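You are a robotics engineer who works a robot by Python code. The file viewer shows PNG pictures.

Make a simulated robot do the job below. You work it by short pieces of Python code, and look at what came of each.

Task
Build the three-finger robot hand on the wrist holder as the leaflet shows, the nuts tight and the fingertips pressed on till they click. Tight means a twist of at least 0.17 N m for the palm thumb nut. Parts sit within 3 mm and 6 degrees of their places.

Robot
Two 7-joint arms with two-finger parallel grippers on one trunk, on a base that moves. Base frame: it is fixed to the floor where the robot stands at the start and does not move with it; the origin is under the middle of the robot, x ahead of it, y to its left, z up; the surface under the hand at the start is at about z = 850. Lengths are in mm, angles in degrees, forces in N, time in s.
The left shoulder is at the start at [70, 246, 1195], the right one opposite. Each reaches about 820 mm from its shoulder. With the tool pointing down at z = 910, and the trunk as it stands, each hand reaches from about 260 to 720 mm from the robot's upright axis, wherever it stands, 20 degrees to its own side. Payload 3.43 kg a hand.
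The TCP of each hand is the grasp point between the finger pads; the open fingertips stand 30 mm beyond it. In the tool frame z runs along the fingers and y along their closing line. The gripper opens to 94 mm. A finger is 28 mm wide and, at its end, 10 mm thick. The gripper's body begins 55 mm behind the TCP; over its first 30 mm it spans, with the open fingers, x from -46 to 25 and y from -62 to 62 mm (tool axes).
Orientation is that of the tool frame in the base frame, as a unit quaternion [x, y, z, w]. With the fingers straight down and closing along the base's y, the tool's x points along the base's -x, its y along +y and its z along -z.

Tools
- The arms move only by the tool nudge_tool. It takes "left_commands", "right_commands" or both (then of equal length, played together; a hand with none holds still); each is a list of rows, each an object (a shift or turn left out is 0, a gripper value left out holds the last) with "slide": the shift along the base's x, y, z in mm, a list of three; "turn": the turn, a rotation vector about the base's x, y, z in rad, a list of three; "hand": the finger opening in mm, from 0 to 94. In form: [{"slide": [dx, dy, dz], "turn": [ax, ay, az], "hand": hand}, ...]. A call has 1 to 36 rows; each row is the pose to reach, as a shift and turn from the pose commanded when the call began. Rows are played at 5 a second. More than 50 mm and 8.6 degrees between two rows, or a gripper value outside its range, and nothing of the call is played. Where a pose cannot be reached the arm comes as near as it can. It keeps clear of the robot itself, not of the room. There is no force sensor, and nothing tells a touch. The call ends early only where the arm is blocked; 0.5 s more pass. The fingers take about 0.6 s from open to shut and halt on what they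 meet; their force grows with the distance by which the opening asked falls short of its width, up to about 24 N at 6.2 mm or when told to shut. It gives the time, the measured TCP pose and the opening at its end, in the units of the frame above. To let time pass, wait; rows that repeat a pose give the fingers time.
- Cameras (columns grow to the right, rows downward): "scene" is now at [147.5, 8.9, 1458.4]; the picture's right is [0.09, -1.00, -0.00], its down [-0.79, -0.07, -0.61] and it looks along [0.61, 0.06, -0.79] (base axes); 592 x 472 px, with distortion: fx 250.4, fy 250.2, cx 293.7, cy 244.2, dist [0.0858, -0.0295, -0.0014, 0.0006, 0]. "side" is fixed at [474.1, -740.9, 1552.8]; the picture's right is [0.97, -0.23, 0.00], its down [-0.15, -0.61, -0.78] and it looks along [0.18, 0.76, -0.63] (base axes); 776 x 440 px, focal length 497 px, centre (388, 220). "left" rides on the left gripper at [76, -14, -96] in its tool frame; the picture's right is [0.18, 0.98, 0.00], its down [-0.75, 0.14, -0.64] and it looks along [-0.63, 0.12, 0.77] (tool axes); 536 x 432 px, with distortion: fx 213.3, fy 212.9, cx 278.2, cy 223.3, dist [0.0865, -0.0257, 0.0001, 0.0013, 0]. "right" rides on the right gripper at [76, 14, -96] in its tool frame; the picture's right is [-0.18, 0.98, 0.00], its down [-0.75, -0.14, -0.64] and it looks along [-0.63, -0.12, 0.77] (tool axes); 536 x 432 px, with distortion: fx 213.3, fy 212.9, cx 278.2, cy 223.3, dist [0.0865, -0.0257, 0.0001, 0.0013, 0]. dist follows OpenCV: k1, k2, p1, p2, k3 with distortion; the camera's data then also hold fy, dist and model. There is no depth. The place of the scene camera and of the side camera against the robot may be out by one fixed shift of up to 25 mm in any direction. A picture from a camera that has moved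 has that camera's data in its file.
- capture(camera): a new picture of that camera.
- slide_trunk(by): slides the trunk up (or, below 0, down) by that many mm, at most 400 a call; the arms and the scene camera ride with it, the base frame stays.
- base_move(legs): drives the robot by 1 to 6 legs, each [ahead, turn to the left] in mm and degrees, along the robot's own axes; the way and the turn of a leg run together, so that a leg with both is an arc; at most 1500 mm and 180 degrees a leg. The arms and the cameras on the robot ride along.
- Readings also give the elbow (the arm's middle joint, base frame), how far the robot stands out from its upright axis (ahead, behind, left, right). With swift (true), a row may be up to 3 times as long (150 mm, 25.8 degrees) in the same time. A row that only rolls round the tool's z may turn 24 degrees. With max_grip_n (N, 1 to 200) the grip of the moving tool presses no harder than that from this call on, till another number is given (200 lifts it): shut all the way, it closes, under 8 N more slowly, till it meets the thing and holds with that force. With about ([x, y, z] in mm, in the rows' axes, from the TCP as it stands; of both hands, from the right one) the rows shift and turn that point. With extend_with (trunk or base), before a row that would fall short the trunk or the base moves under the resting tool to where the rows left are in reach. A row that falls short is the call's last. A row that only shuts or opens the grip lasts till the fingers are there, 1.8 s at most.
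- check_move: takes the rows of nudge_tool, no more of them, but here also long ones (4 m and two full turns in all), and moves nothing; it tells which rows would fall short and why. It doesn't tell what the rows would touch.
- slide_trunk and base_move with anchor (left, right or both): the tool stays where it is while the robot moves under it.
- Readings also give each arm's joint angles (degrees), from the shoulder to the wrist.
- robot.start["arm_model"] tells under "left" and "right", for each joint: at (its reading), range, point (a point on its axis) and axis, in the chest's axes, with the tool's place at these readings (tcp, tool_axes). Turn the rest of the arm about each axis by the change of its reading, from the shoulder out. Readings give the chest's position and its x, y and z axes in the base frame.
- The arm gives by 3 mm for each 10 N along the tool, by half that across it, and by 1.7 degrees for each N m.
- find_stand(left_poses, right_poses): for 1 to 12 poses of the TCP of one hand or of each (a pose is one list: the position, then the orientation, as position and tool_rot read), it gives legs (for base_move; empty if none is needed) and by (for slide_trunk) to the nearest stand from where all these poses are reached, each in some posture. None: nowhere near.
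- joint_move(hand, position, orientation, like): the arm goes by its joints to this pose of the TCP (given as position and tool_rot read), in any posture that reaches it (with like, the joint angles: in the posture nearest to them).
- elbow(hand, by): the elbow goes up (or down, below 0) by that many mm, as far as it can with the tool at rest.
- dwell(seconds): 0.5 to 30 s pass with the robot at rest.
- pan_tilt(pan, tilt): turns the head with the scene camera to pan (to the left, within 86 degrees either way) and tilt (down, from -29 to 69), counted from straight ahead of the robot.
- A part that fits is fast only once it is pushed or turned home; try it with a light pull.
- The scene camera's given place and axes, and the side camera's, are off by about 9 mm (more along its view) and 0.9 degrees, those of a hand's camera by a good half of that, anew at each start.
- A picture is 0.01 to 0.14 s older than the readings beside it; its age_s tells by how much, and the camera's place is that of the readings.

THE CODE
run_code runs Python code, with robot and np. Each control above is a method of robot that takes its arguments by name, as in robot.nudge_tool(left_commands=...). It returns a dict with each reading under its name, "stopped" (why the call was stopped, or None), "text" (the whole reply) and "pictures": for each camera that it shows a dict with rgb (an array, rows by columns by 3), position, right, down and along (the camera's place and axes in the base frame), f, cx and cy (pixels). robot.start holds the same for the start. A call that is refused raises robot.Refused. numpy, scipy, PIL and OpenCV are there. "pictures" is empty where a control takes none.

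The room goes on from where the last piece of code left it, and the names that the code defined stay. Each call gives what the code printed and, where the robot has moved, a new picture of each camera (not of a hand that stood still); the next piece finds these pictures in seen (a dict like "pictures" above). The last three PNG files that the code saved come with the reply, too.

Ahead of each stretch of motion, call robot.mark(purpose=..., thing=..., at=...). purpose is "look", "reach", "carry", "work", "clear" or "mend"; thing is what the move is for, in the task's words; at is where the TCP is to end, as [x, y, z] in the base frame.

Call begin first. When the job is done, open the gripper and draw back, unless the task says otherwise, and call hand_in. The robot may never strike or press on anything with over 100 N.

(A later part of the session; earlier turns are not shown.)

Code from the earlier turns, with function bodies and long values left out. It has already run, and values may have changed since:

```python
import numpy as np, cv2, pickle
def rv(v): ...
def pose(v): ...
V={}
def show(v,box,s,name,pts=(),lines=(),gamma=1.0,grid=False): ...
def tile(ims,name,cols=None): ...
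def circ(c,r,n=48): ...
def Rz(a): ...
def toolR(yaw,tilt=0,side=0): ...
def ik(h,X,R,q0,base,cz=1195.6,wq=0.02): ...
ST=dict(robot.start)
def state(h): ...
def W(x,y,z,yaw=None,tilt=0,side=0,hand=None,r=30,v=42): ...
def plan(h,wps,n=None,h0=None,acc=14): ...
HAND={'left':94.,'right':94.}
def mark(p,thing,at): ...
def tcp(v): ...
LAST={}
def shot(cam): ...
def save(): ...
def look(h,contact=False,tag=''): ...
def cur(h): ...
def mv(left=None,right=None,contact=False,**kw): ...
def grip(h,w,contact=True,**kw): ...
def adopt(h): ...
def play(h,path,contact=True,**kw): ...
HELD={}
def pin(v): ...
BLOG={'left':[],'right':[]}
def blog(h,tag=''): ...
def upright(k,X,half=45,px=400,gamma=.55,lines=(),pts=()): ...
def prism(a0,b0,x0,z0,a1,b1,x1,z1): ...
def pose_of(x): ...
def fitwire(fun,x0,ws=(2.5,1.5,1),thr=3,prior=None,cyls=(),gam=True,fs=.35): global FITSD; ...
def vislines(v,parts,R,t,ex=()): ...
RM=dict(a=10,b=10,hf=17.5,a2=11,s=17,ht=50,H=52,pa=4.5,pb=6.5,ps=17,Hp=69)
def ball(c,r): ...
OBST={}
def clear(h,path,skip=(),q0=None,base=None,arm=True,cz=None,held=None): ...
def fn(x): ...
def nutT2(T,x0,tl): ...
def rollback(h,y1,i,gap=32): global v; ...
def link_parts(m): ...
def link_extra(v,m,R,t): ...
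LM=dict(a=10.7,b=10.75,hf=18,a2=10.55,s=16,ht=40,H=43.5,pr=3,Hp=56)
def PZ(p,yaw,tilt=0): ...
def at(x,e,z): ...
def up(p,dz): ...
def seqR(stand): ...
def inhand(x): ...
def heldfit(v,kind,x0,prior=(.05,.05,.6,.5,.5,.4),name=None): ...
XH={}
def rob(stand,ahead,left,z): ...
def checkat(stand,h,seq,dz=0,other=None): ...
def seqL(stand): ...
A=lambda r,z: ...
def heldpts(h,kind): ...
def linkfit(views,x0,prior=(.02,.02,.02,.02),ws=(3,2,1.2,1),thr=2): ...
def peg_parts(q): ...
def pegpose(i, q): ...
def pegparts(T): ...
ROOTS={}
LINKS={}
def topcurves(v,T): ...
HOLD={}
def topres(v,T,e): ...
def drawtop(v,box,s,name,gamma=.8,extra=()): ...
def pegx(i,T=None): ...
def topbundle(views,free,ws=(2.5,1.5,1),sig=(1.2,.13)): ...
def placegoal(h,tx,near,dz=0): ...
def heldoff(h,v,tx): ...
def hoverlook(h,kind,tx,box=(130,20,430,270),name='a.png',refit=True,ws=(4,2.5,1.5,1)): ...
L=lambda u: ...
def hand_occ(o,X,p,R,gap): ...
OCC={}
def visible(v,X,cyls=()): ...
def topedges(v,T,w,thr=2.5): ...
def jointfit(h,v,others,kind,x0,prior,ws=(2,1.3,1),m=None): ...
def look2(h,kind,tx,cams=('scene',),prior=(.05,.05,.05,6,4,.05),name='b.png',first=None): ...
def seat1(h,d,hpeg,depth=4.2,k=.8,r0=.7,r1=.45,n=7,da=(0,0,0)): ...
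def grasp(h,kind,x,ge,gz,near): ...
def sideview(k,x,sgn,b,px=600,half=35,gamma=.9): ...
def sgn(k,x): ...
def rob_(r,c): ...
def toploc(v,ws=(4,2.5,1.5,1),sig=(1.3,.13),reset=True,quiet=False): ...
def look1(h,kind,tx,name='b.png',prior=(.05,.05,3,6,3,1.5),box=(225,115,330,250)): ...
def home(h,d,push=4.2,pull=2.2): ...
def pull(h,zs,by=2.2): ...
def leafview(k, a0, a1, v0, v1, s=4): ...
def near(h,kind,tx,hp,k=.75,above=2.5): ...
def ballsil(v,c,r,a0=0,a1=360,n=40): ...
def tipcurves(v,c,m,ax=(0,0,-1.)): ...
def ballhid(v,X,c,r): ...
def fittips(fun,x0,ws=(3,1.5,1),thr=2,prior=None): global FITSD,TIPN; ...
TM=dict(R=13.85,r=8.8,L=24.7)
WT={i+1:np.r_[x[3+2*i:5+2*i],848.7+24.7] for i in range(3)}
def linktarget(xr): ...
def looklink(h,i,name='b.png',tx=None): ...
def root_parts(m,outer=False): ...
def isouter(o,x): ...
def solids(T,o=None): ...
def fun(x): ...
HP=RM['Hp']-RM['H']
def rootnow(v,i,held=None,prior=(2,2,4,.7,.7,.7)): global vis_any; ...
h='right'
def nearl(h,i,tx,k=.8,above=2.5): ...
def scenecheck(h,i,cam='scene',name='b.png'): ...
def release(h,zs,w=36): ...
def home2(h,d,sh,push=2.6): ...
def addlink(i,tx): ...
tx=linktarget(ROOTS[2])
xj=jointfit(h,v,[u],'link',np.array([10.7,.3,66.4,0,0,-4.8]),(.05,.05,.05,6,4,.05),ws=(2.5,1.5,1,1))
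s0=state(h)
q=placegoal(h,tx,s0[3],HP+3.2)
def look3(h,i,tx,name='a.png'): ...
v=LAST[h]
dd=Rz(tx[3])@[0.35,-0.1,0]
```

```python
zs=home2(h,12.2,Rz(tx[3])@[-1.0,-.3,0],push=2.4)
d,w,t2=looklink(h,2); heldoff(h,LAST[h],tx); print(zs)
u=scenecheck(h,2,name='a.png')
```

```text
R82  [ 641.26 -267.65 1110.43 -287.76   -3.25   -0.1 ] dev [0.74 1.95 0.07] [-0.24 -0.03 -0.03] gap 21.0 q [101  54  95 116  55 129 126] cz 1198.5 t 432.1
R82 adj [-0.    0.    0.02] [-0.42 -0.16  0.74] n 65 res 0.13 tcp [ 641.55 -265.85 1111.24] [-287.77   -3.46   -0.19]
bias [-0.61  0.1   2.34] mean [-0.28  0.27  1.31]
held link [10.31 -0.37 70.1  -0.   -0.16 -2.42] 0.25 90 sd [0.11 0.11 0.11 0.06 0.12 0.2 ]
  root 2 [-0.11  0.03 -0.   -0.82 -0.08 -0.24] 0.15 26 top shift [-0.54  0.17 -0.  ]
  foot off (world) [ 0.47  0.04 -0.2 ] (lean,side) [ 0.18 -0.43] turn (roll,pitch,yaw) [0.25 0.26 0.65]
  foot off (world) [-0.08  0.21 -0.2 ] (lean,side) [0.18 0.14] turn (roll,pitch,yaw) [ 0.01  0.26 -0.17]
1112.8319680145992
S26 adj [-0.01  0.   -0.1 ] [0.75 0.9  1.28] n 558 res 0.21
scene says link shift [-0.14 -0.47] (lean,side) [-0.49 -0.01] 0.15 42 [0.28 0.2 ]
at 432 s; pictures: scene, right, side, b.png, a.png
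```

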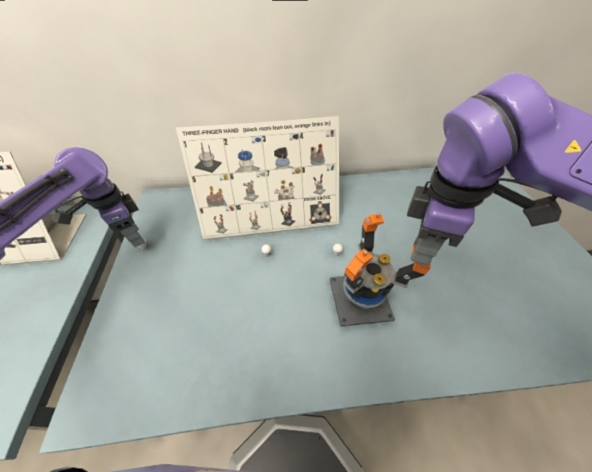

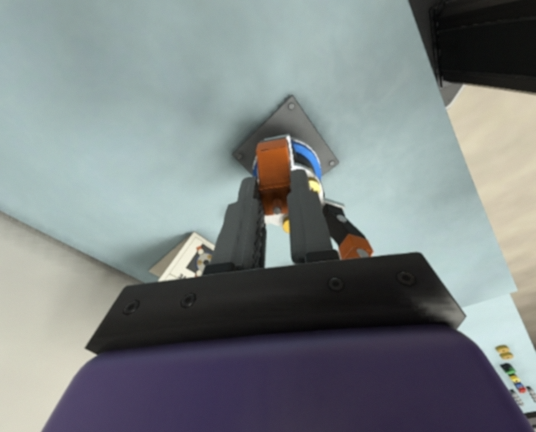

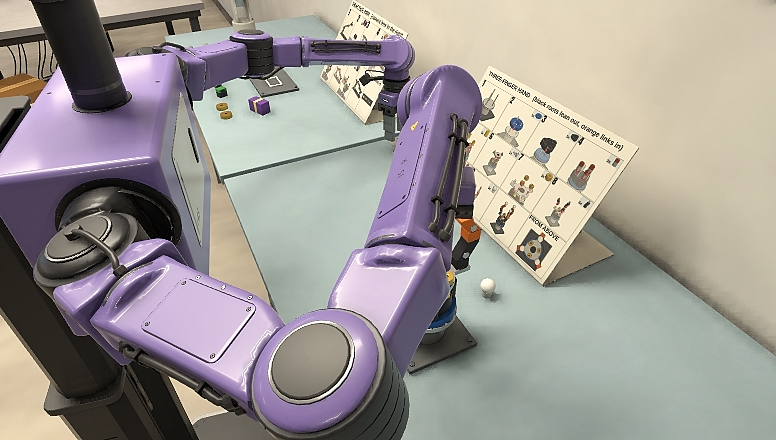

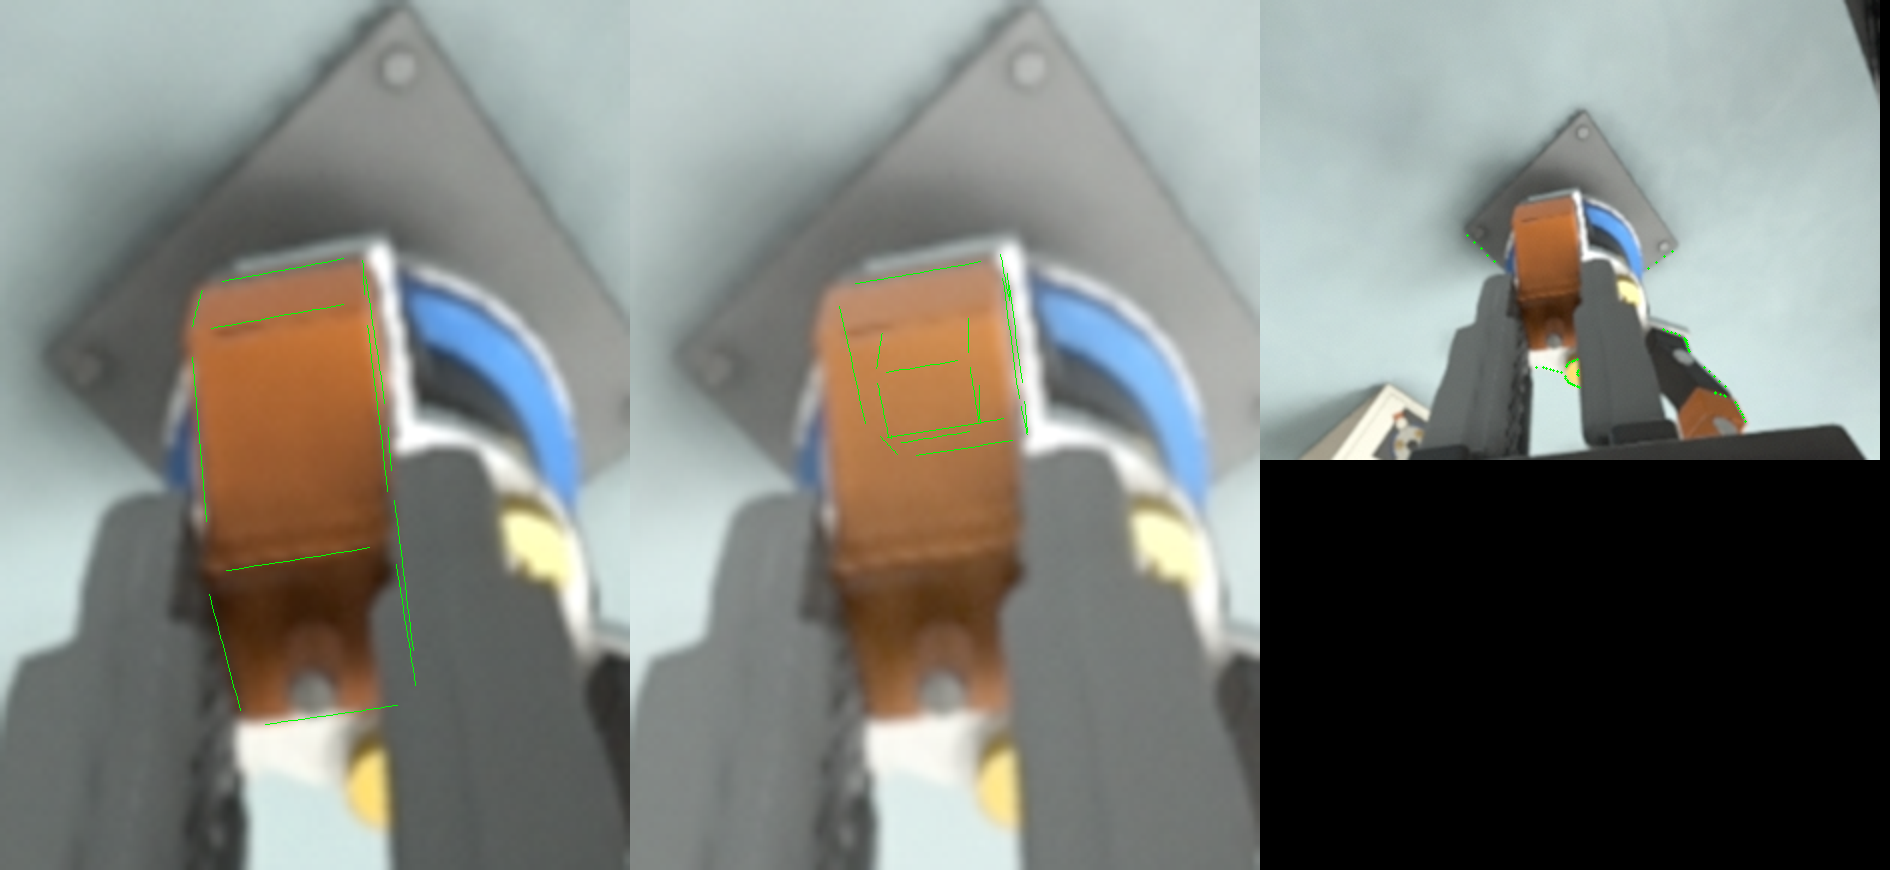

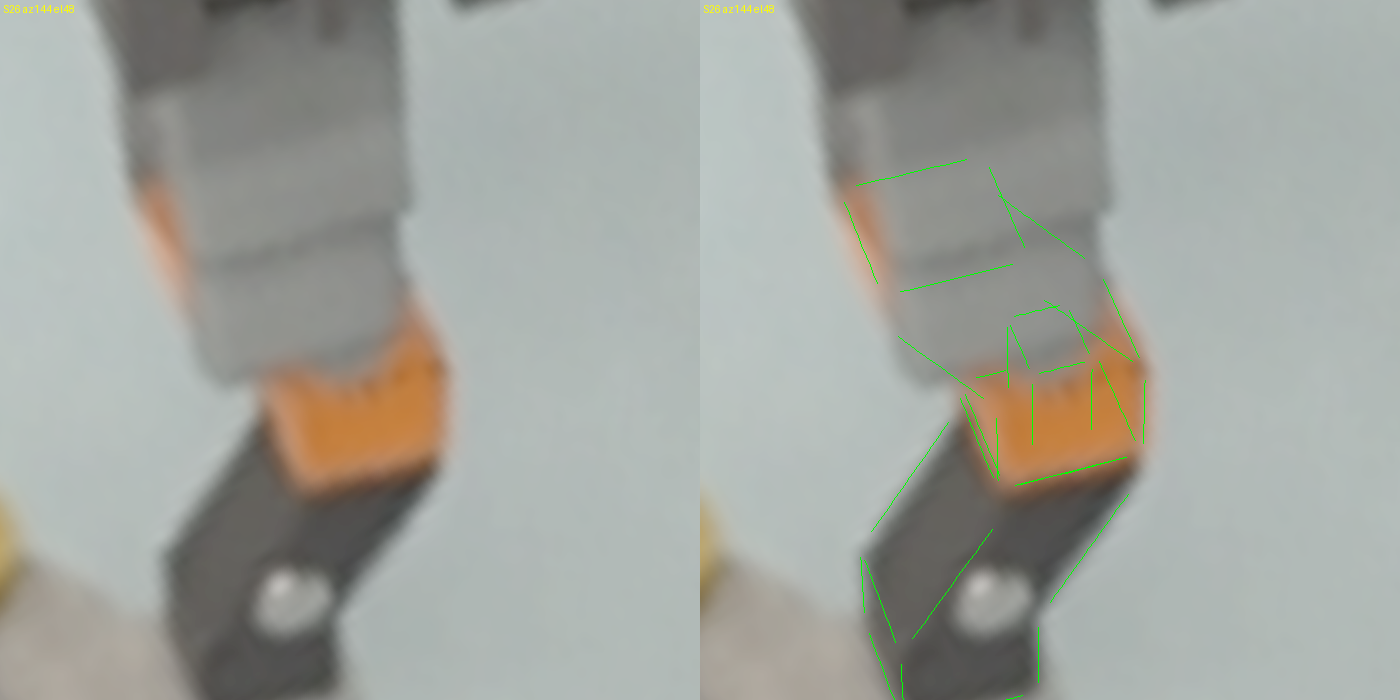

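```python
addlink(2,tx); save()
print(WT, TM); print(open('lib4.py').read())
s0=state('right'); w3=np.array(WT[3] if 3 in WT else WT['w3'])
def tryw3(h,yaw,tilt=0,side=0,cz=None,via=None,base=None):
    s=state(h); wp=via+[W(w3[0],w3[1],1000,yaw,tilt,side,hand=44),W(w3[0],w3[1],893.4,yaw,tilt,side,hand=44)]
    P=plan(h,wp); print(h,yaw,tilt,side,cz,end=' '); clear(h,P[3:],skip=('w3',),cz=cz,base=base)
for yaw in(-290,-240,-200,-120,-60):
    tryw3('right',yaw,via=[W(*s0[:2],1170,s0[3],hand=40),W(790,-260,1175,(yaw+s0[3])/2),W(w3[0],w3[1],1150,yaw)])
```

```text
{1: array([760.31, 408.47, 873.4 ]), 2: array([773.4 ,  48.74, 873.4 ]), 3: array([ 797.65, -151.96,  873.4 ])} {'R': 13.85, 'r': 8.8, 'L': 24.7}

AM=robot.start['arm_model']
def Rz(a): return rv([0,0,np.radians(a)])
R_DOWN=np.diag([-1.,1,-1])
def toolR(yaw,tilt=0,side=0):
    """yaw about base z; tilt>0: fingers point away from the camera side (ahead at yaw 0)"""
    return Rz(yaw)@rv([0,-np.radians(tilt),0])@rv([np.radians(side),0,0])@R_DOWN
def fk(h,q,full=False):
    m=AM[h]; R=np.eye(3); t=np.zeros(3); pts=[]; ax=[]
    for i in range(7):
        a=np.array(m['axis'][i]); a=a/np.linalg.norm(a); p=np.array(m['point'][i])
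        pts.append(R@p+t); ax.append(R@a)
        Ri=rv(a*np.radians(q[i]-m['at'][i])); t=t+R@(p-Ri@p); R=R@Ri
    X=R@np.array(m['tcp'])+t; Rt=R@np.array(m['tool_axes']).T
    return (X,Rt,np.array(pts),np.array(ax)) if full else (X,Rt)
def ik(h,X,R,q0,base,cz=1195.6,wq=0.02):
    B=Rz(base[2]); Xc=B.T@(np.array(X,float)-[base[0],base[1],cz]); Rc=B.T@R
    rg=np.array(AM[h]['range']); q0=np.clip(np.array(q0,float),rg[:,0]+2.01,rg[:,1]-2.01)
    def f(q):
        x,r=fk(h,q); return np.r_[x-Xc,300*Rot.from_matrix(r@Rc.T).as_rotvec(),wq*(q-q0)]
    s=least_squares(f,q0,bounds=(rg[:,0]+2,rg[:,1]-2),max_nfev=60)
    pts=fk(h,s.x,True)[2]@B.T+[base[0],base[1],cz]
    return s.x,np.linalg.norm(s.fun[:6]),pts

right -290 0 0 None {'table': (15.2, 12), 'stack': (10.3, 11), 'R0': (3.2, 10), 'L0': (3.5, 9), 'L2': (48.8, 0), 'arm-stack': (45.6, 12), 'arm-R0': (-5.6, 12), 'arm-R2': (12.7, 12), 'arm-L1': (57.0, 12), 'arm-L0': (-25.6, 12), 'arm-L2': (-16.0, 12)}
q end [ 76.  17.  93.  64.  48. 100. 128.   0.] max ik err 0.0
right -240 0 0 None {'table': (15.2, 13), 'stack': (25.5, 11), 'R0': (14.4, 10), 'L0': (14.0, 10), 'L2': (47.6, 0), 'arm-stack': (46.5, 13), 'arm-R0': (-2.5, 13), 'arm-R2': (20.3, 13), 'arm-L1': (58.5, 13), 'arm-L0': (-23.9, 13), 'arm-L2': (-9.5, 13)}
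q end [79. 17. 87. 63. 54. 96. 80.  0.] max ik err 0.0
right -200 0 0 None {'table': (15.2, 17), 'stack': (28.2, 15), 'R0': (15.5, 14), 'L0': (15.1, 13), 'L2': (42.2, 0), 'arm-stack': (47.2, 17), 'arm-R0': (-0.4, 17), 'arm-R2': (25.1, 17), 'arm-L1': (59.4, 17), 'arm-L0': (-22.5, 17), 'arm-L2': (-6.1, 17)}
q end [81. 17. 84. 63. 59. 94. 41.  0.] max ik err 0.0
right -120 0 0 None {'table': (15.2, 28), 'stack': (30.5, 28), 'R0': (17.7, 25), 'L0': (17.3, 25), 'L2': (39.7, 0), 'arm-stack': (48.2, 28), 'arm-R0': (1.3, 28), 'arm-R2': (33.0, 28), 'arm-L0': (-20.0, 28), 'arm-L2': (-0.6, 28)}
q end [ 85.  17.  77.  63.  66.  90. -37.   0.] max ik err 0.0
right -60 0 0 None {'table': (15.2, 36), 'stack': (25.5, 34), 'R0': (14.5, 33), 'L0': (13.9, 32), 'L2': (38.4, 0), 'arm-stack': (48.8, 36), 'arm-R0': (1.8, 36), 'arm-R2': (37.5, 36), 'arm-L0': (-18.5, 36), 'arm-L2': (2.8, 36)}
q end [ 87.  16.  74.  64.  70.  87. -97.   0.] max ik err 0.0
at 432 s; pictures: none, as the robot has not moved
```

```python
def tcp_for_ball(c,yaw,tilt,zt=20.,xt=0.): return np.array(c)-toolR(yaw,tilt,0)@[xt,0,zt]
sl=state('left'); print(sl, ST['left_joint angles'], ST['left_elbow'])
for yaw,tilt in((-48,0),(-48,10),(-60,12),(-75,12),(-60,18),(-75,18),(-90,18)):
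    g=tcp_for_ball(w3,yaw,tilt); up=-toolR(yaw,tilt,0)[:,2]
    wp=[W(760,300,1150,yaw,tilt),W(740,-60,1150,yaw,tilt),W(*(g+up*130),yaw,tilt,hand=44),W(*g,yaw,tilt,hand=44)]
    P=plan('left',wp); print(yaw,tilt,end=' '); clear('left',P[-9:],skip=('w3','w1','w2'))
```

```text
[761.14 408.81 925.02 -48.03  -0.34  -0.06] [72.6, 58.5, 103.0, 64.4, -65.8, -102.2, -12.8] [428.9, 397.7, 1151.1]
-48 0 {'table': (15.2, 8), 'stack': (21.8, 8), 'R0': (11.8, 5), 'L0': (11.5, 4), 'arm-stack': (55.9, 8), 'arm-R0': (15.1, 8), 'arm-L0': (7.0, 8)}
q end [ 78. -21.  90.  20. -69. -96.  20.   5.] max ik err 5.4
-48 10 {'table': (12.9, 8), 'stack': (21.8, 8), 'R0': (12.2, 5), 'L0': (11.7, 4), 'arm-stack': (52.0, 8), 'arm-R0': (16.0, 8), 'arm-L0': (8.2, 8)}
q end [ 79.  -6.  85.  46. -72. -83.  27.   0.] max ik err 0.0
-60 12 {'table': (12.5, 8), 'stack': (25.6, 6), 'R0': (15.3, 5), 'L0': (15.5, 5), 'arm-stack': (58.9, 8), 'arm-R0': (24.7, 8), 'arm-L0': (18.1, 8)}
q end [ 77.  -4.  89.  47. -74. -82.  13.   0.] max ik err 0.0
-75 12 {'table': (12.5, 8), 'stack': (26.6, 8), 'R0': (26.1, 5), 'L0': (27.1, 5), 'arm-R0': (33.0, 8), 'arm-L0': (27.1, 8)}
q end [ 76.  -5.  92.  43. -71. -85.  -5.   0.] max ik err 0.0
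-60 18 {'table': (11.4, 8), 'stack': (25.5, 7), 'R0': (26.1, 5), 'L0': (28.0, 5), 'arm-R0': (34.3, 8), 'arm-L0': (29.8, 8)}
q end [ 75.   2.  92.  56. -80. -77.  14.   0.] max ik err 0.0
-75 18 {'table': (11.4, 8), 'stack': (31.7, 7), 'R0': (37.2, 7), 'L0': (42.6, 5), 'arm-R0': (45.4, 8), 'arm-L0': (41.3, 8)}
q end [ 73.   0.  95.  51. -75. -80.  -6.   0.] max ik err 0.0
-90 18 {'table': (11.4, 8), 'stack': (42.9, 7), 'R0': (48.9, 7), 'L0': (51.4, 5), 'arm-R0': (54.9, 8), 'arm-L0': (51.1, 8)}
q end [ 73.  -4.  98.  42. -70. -85. -25.   0.] max ik err 0.0
at 432 s; pictures: none, as the robot has not moved
```

```python
h='right'; s0=state(h)
wpR=[W(s0[0],s0[1]-2,1160,s0[3],-2,hand=40,r=18,v=30),W(600,-400,1150,-285,0,hand=50,r=70),W(540,-520,985,-280,0,hand=60)]
HAND[h]=36; P=plan(h,wpR); clear(h,P); HAND[h]=0
q=np.array(ST['right_joint angles'],float)
for s in P: q,e,pts=ik(h,s[:3],toolR(*s[3:6]),q,ST['robot x, y, heading'],1198)
o=np.array([474.1,-740.9,1552.8]); A=np.vstack([np.linspace(pts[0],pts[3],10),np.linspace(pts[3],P[-1][:3]+[0,0,190],10),np.linspace(P[-1][:3]+[0,0,190],P[-1][:3],6)])
for i in range(3):
    X=at(LINKS[i],16.1,55); a=(X-o)/np.linalg.norm(X-o); print(i,X,np.linalg.norm(np.cross(A-o,a),axis=1).min())
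print(pts[3]); r=mv(right=wpR,check=True); print(r['text'][:200])
v=LAST['left']; x,res,n=fittips(lambda x:[(v,x,TM,(0,0,-1.))],WT[1],prior=np.array([.02,.02,3])); print(v,x,res,n,FITSD,TIPN, state('left'))
show(v+'t',(215,95,345,250),6,'a.png',gamma=1.3,lines=[]) ; upright(v,x-[0,0,8],35,600,gamma=1.5,lines=tipcurves(v,x,TM)).save('b.png')
```

```text
{'R2': (33.2, 0), 'L2': (7.9, 0)}
q end [100. 110.  78. 129.  50. 109.  87.   0.] max ik err 0.0
0 [ 714.19 -198.62 1097.5 ] 163.0533937732956
1 [ 621.56 -168.96 1097.6 ] 158.86263998015315
2 [ 642.46 -264.08 1097.5 ] 127.21457152303552
[ 218.4  -616.33 1179.65]
12 rows; every row is in reach
every row is in reach
L136 [759.26 408.07 873.29] 0.24 54 [0.08 0.07 0.1 ] [(44, 7)] [761.14 408.81 925.02 -48.03  -0.34  -0.06]
at 432 s; pictures: scene, side, a.png, b.png
```

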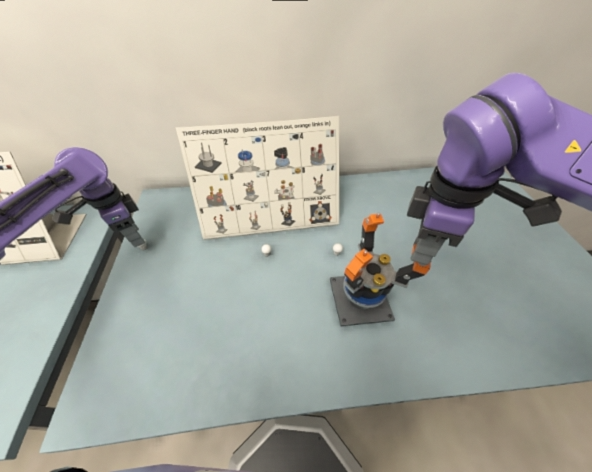

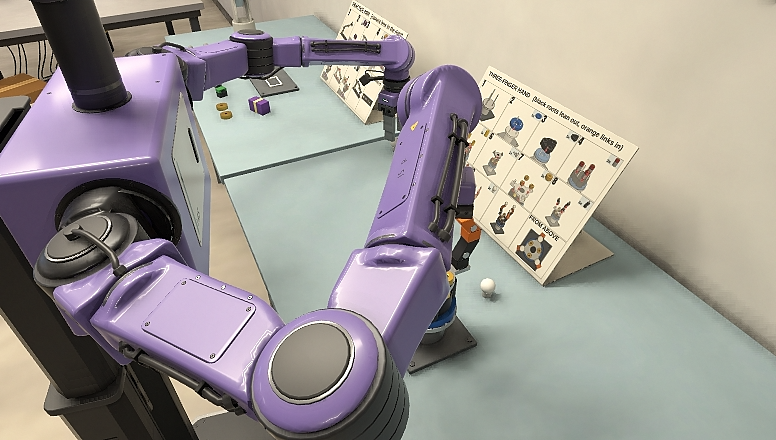

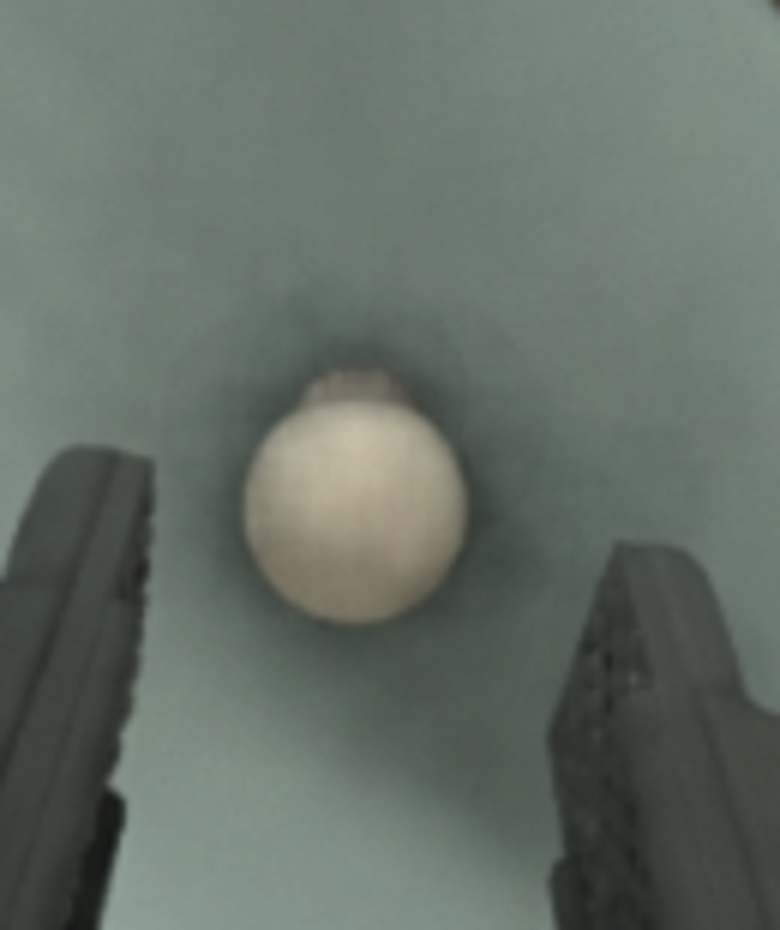

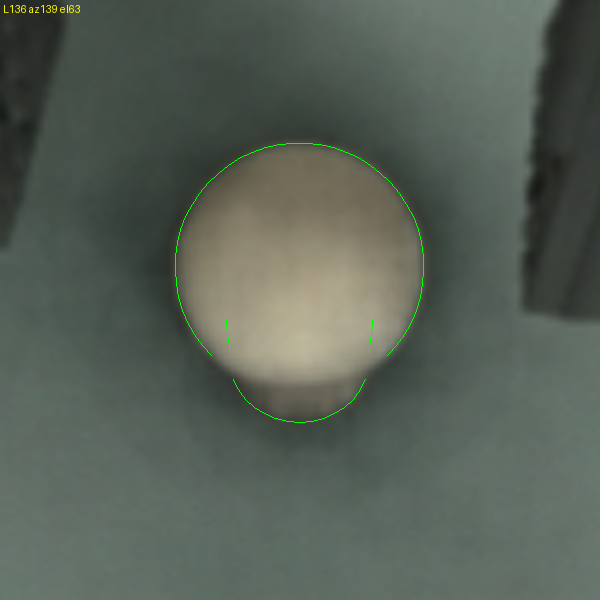

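```python
h='right'; mark('clear','orange link',[540,-520,985]); release(h,1111.2)
ZT=16.
vl=look('left'); x,res,n=fittips(lambda x:[(vl,x,TM,(0,0,-1.))],WT[1],prior=np.array([.02,.02,5])); print(x,res,n); WT[1]=x
g=tcp_for_ball(x,-48,0,ZT); mark('reach','white fingertip',g)
mv(right=wpR,left=[W(g[0],g[1],g[2]+14,-48,0,0,hand=40,r=8,v=14),W(*g,-48,0,0,hand=38,v=7)])
def balltool(v,x0,ax=(0,0,1.),prior=(.02,.02,1.)):
    x,res,n=fittips(lambda x:[(v+'t',x,TM,ax)],x0,prior=np.array(prior)); print('ball in tool',x,res,n,'sd',FITSD,TIPN); return x
vl=LAST['left']; b=balltool(vl,[0,0,ZT]); show(vl+'t',(225,125,335,255),6,'a.png',gamma=1.1,lines=tipcurves(vl+'t',b,TM,(0,0,1.)))
```

```text
R83  [ 641.26 -267.65 1111.8  -287.76   -3.25   -0.1 ] dev [-0.59  2.13 -1.64] [-0.4   0.07 -0.03] gap 36.0 q [101  54  95 116  55 129 126] cz 1198.4 t 433.2
L137  [761.51 408.77 925.08 -47.99  -0.34  -0.09] dev [ 0.79 -0.09  0.13] [-0.05  0.05  0.08] gap 48.3 q [  73   58  103   64  -66 -102  -13] cz 1198.4 t 433.2
[759.97 408.42 873.36] 0.22 52
L138  [758.96 408.91 888.95 -48.09   0.2   -0.07] dev [-1.56  0.77 -0.64] [-0.33 -0.13 -0.15] gap 38.0 q [ 70  58 101  63 -68 -95 -17] cz 1199.1 t 436.3
R84  [ 539.16 -518.08  982.9  -280.02   -0.15    0.02] dev [-0.96  2.2  -2.4 ] [-0.16  0.05 -0.02] gap 59.1 q [100 111  76 130  50 109  87] cz 1199.1 t 436.3
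ball in tool [-1.47  0.82 16.68] 0.25 55 sd [0.17 0.05 0.21] [(39, 13)]
at 436 s; pictures: scene, right, left, side, a.png
```

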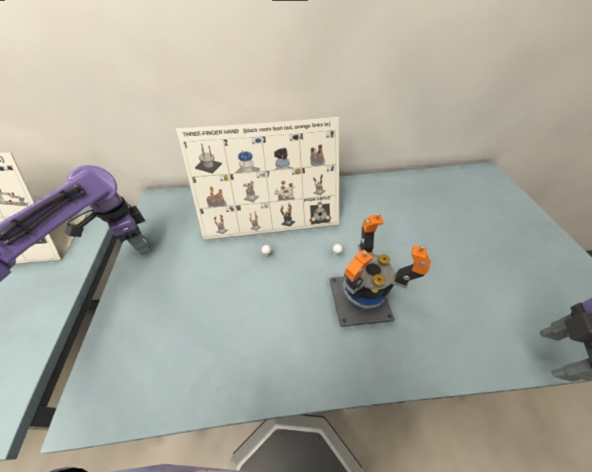

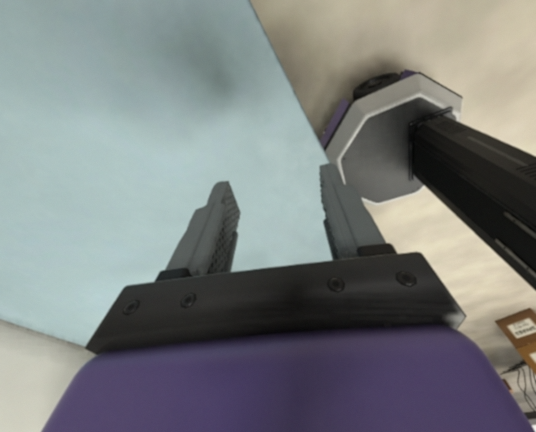

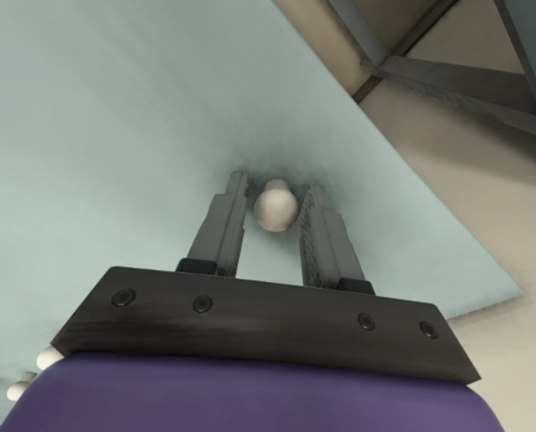

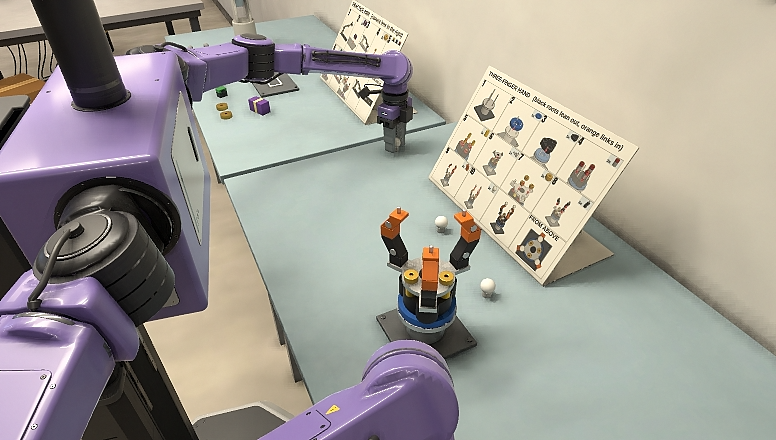

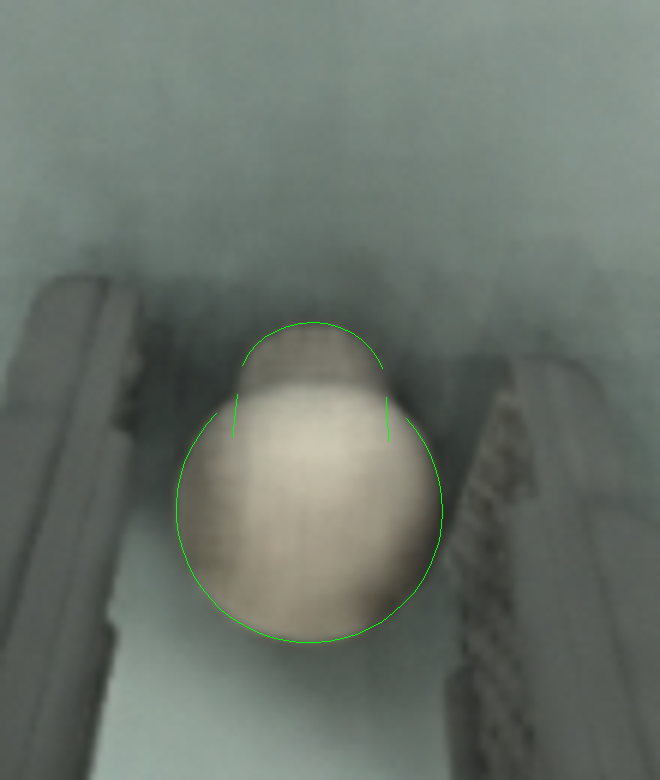

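```python
h='left'; print(XH['left'])
def centre(h,b,y0=0.,k=.9,g=31.5,kx=0.):
    s0=state(h); R=cur(h)[1]; p=s0[:3]+R@[kx*b[0],k*(b[1]-y0),0]; p[2]=s0[2]
    play(h,[[*p,*s0[3:],g]]); vl=LAST[h]; return balltool(vl,b*[1-kx,1-k,1],ax=cur(h)[1].T@[0,0,-1.])
b=centre(h,b,kx=.6)
```

```text
[11.05  0.15 64.4   0.   -0.3  -0.2 ]
L139  [760.1  408.75 888.95 -48.09   0.2   -0.07] dev [-1.59  0.45 -0.43] [-0.13 -0.05 -0.06] gap 32.0 q [ 70  58 101  63 -68 -95 -17] cz 1199.1 t 436.8
ball in tool [-1.53  0.71 16.77] 0.23 60 sd [0.16 0.05 0.2 ] [(42, 15)]
at 437 s; pictures: scene, left, side
```

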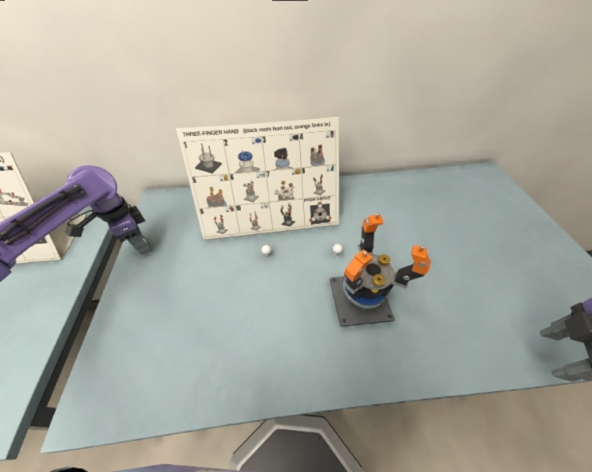

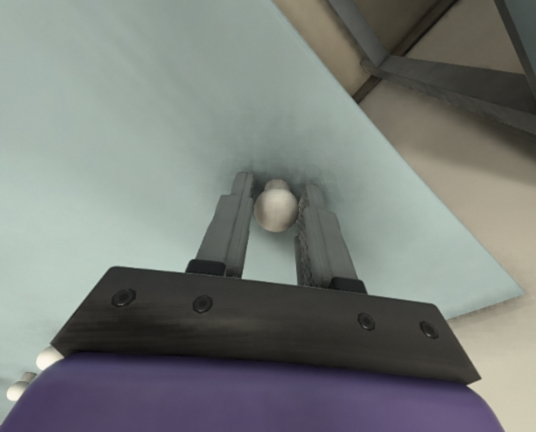

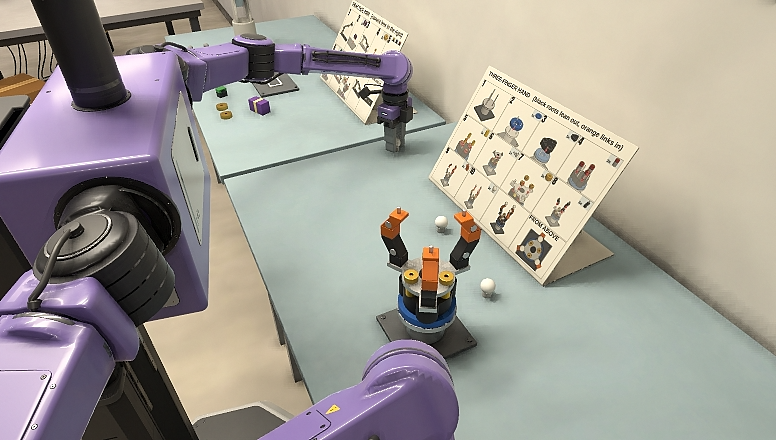

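```python
b0=b.copy(); v0=LAST[h]; grip(h,0)
def axis_of(x): return rv([np.radians(x[3]),np.radians(x[4]),0])@[0,0,1.]
def tipheld(v,x0,prior=(.02,.02,2.,.02,.02),name=None):
    x,res,n=fittips(lambda x:[(v+'t',x[:3],TM,axis_of(x))],x0,ws=(2,1.3,1),prior=np.array(prior)); print('tip in tool',x,'mouth',x[:3]+TM['L']*axis_of(x),res,n,'sd',FITSD,TIPN)
    if name: tile([show(v+'t',(235,160,320,245),8,None,gamma=1.1),show(v+'t',(235,160,320,245),8,None,gamma=1.1,lines=tipcurves(v+'t',x[:3],TM,axis_of(x)))],name)
    return x
xa=tipheld(v0,np.r_[b0,0,0]); xt=tipheld(LAST[h],np.r_[b0[0],0,b0[2],0,0],name='a.png')
```

```text
L140  [760.1  408.75 888.95 -48.09   0.2   -0.07] dev [-1.46  0.39 -0.49] [-0.16  0.04 -0.06] gap 25.9 q [ 70  58 101  62 -68 -95 -17] cz 1199.1 t 437.4
tip in tool [-1.29  0.71 16.65  0.14 -1.7 ] mouth [-2.02  0.65 41.34] 0.12 63 sd [0.12 0.05 0.13 0.28 0.3 ] [(43, 15)]
tip in tool [-1.12 -0.07 16.69 -0.01 -1.01] mouth [-1.55 -0.07 41.39] 0.19 49 sd [0.14 0.08 0.14 0.33 0.34] [(29, 15)]
at 437 s; pictures: scene, left, side, a.png
```

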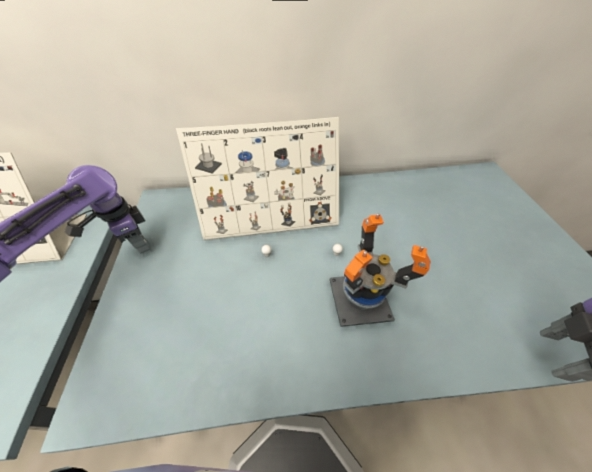

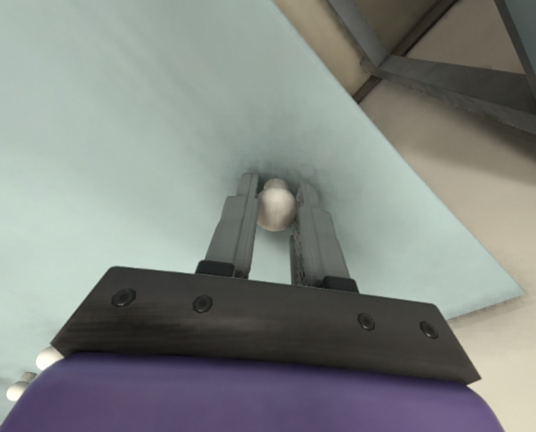

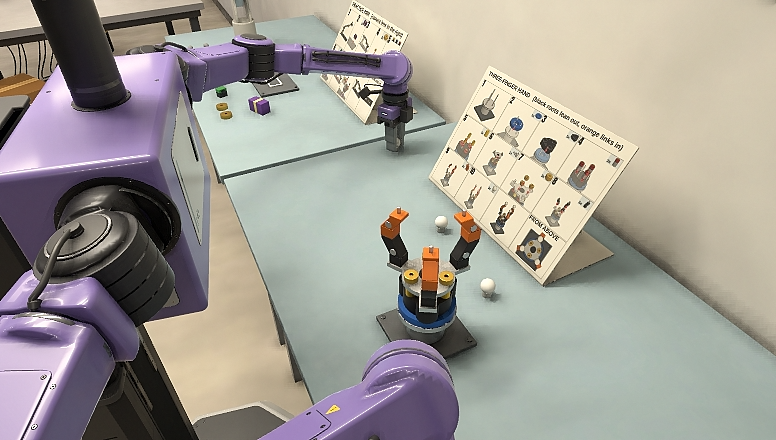

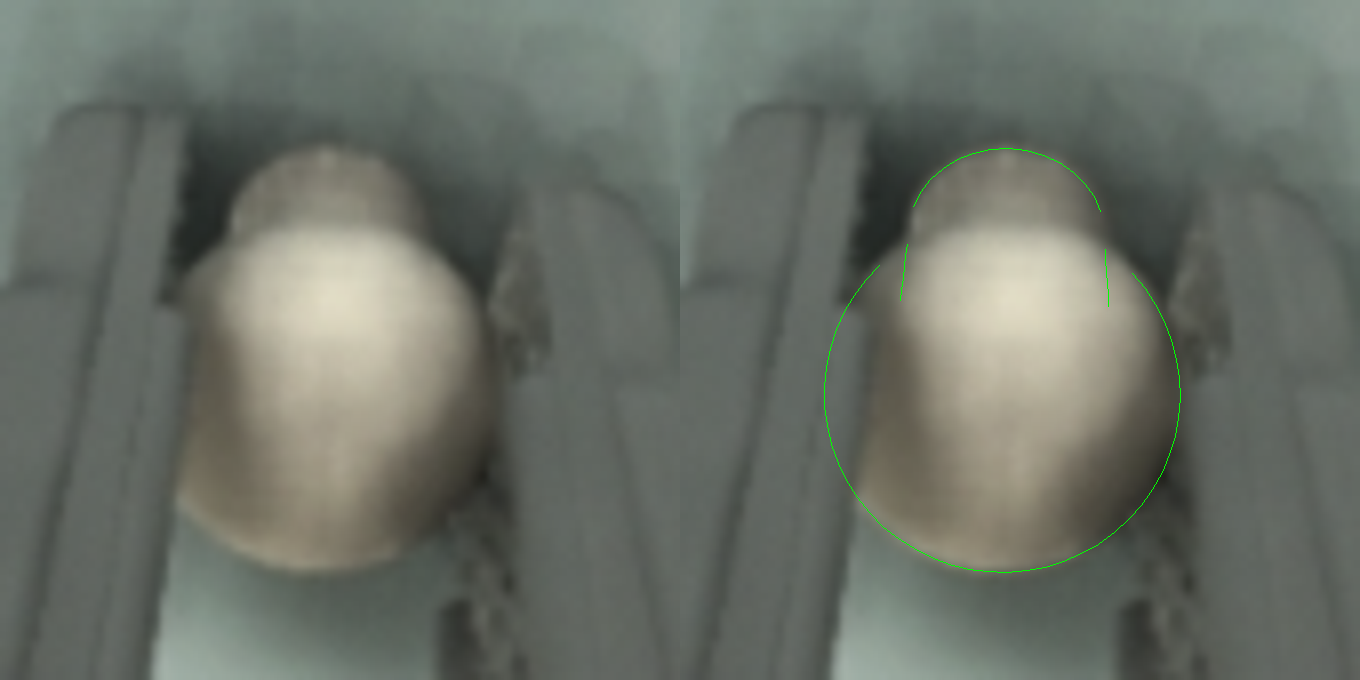

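```python
XT=np.r_[xt[:3],0,0.]; XT[0]=-1.4; GT=LAST[h]; OBST.pop('w1',None)
def mouth(x): return x[:3]+TM['L']*axis_of(x)
def tippts(x): return np.vstack([ball(x[:3],13.9),circ(mouth(x),8.8,12)])
def pintop(xl): return at(xl,LM['s'],LM['Hp'])
def tipgoal(P,x,yaw,tilt=0,side=0): return np.r_[np.array(P)-toolR(yaw,tilt,side)@mouth(x),yaw,tilt,side]
i=1; q=tipgoal(pintop(LINKS[i])+[0,0,22],XT,-47.6); print(q); s0=state(h)
wp=[W(*s0[:2],960,s0[3],r=45,v=28),W(660,130,1150,-48,r=110),W(q[0]+2,q[1]+25,q[2]+16,*q[3:],r=25),W(*q,v=16)]
P=plan(h,wp); clear(h,P,held=tippts(XT)); r=mv(left=wp,check=True); print(r['text'][:200],len(P)); print(BLOG['left'][-6:])
```

```text
[ 620.68 -167.88 1163.99  -47.6     0.      0.  ]
{'table': (7.6, 0), 'L1': (23.7, 20)}
q end [ 112.    3.   92.   82.  -29. -118.   71.    0.] max ik err 0.0
21 rows; every row is in reach
every row is in reach 21
[('L131', '', array([ 0.89, -0.47,  0.75])), ('L132', '', array([1.51, 0.06, 0.03])), ('L133', '', array([ 1.51, -0.18, -0.09])), ('L134', '', array([ 1.2 , -0.14,  3.11]))]
at 437 s; pictures: scene, side
```

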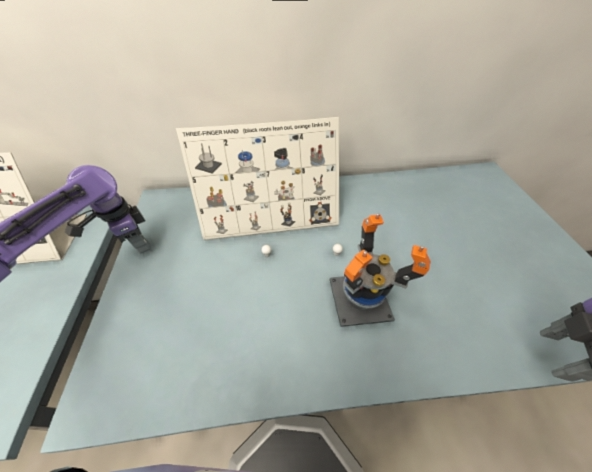

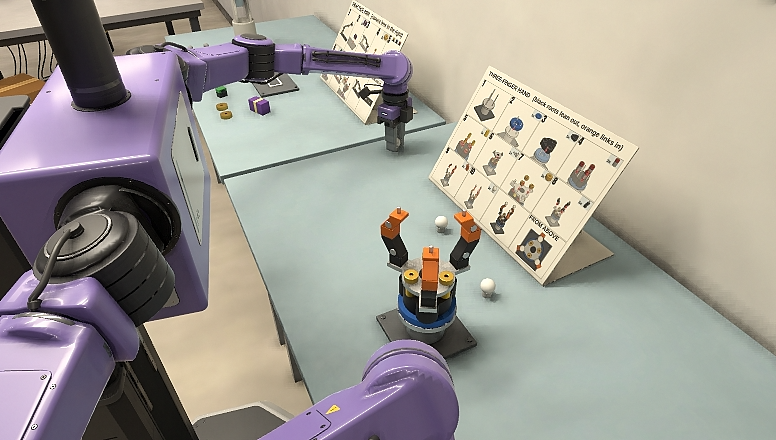

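```python
us=shot('scene'); ud=shot('side'); toploc(us,ws=(2,1.5,1),sig=(2,.15)); toploc(ud,ws=(2,1.5,1),sig=(2,.15)); REF=(us,ud)
def lparts(u,x): return root_parts(dict(LM,pa=1,pb=1,ps=16,Hp=50),isouter(pose(V[u])[1],x))[:3]
for j in range(3):
    x,res,n=fitwire(lambda x:[(u,lparts(u,LINKS[j]),*pose_of(x),link_extra(u,LM,*pose_of(x))) for u in REF],np.r_[LINKS[j],0,0],ws=(1.5,1),thr=2,prior=np.array([.1,.1,.1,.3,.3,.3])); print(j,x-np.r_[LINKS[j],0,0],res,n,'pin',pintop(x)-pintop(LINKS[j]))
tile([upright(u,[659,-210,1045],110,900,gamma=.75) for u in REF],'a.png')
```

```text
S27 adj [-0.06  0.06 -0.05] [0.97 0.93 1.49] n 636 res 0.22
D24 adj [-0.05  0.04  0.  ] [ 0.06 -1.09  3.05] n 697 res 0.22
0 [ 0.32  0.21 -0.16 -0.5   0.21 -0.4 ] 0.21 263 pin [-0.12  0.13 -0.29]
1 [ 0.06 -0.29 -0.04 -0.48  0.14 -0.18] 0.15 279 pin [-0.22 -0.52 -0.03]
2 [-0.11  0.21 -0.55  0.78  0.58  0.09] 0.2 245 pin [-0.24 -0.31 -0.41]
at 437 s; pictures: a.png
```

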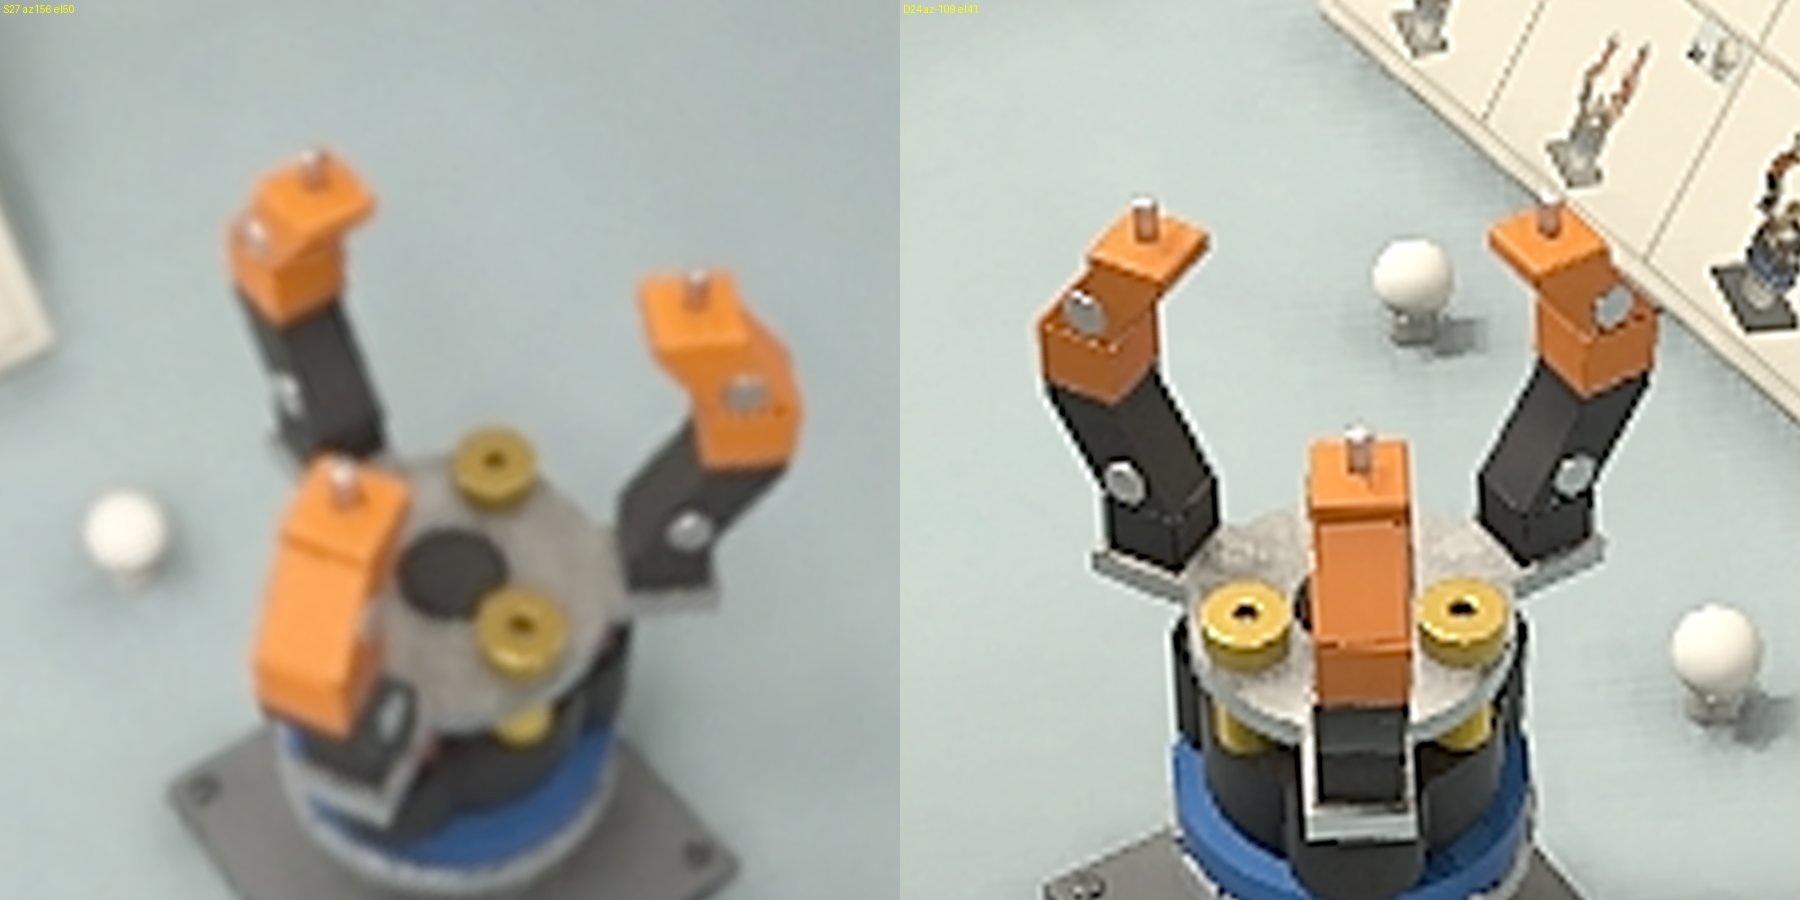

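```python
def tipparts(x):
    """coarse hulls of the held tip, for hiding"""
    c=x[:3]; return [(prism(13.5,13.5,0,-13,13.5,13.5,0,11),[]),(prism(8.8,8.8,0,11,8.8,8.8,0,TM['L']),[])],rv([np.radians(x[3]),np.radians(x[4]),0]),c
mark('carry','white fingertip',tipgoal(pintop(LINKS[i]),XT,-47.6)); q[:2]-=[1.0,-.1]
wp=[W(*s0[:2],960,s0[3],r=45,v=28),W(660,130,1150,-48,r=110,v=40),W(q[0]+2,q[1]+25,q[2]+16,*q[3:],r=25,v=36),W(*q,v=16)]
mv(left=wp); v=LAST[h]; HOLD[v]=tipparts(XT); HELD[v]=[]; toploc(v); blog(h); xt=tipheld(v,XT)
tile([show(v+'t',(225,105,335,245),6.4,None,gamma=1),show(v,(225,105,335,245),6.4,None,gamma=1,lines=vislines(v,lparts(v,LINKS[i]),*pose_of(LINKS[i]),link_extra(v,LM,*pose_of(LINKS[i])))),drawtop(v,(130,40,440,270),1.8,None)],'a.png')
```

```text
L141  [ 619.56 -167.3  1163.1   -47.53   -0.01    0.16] dev [-0.14  0.56 -1.02] [ 0.13 -0.13  0.08] gap 25.9 q [ 111    3   94   83  -29 -120   74] cz 1196.2 t 442.2
L141 adj [-0.04  0.03  0.08] [-0.53 -0.15  0.13] n 228 res 0.29 tcp [ 619.06 -167.43 1163.23] [-47.44   0.     0.11]
bias [ 0.45  0.69 -0.75] mean [ 1.11 -0.01  0.61]
tip in tool [-1.04 -0.24 16.71 -1.33 -0.62] mouth [-1.31  0.34 41.4 ] 0.12 51 sd [0.13 0.07 0.14 0.32 0.32] [(31, 15)]
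at 442 s; pictures: scene, left, side
```

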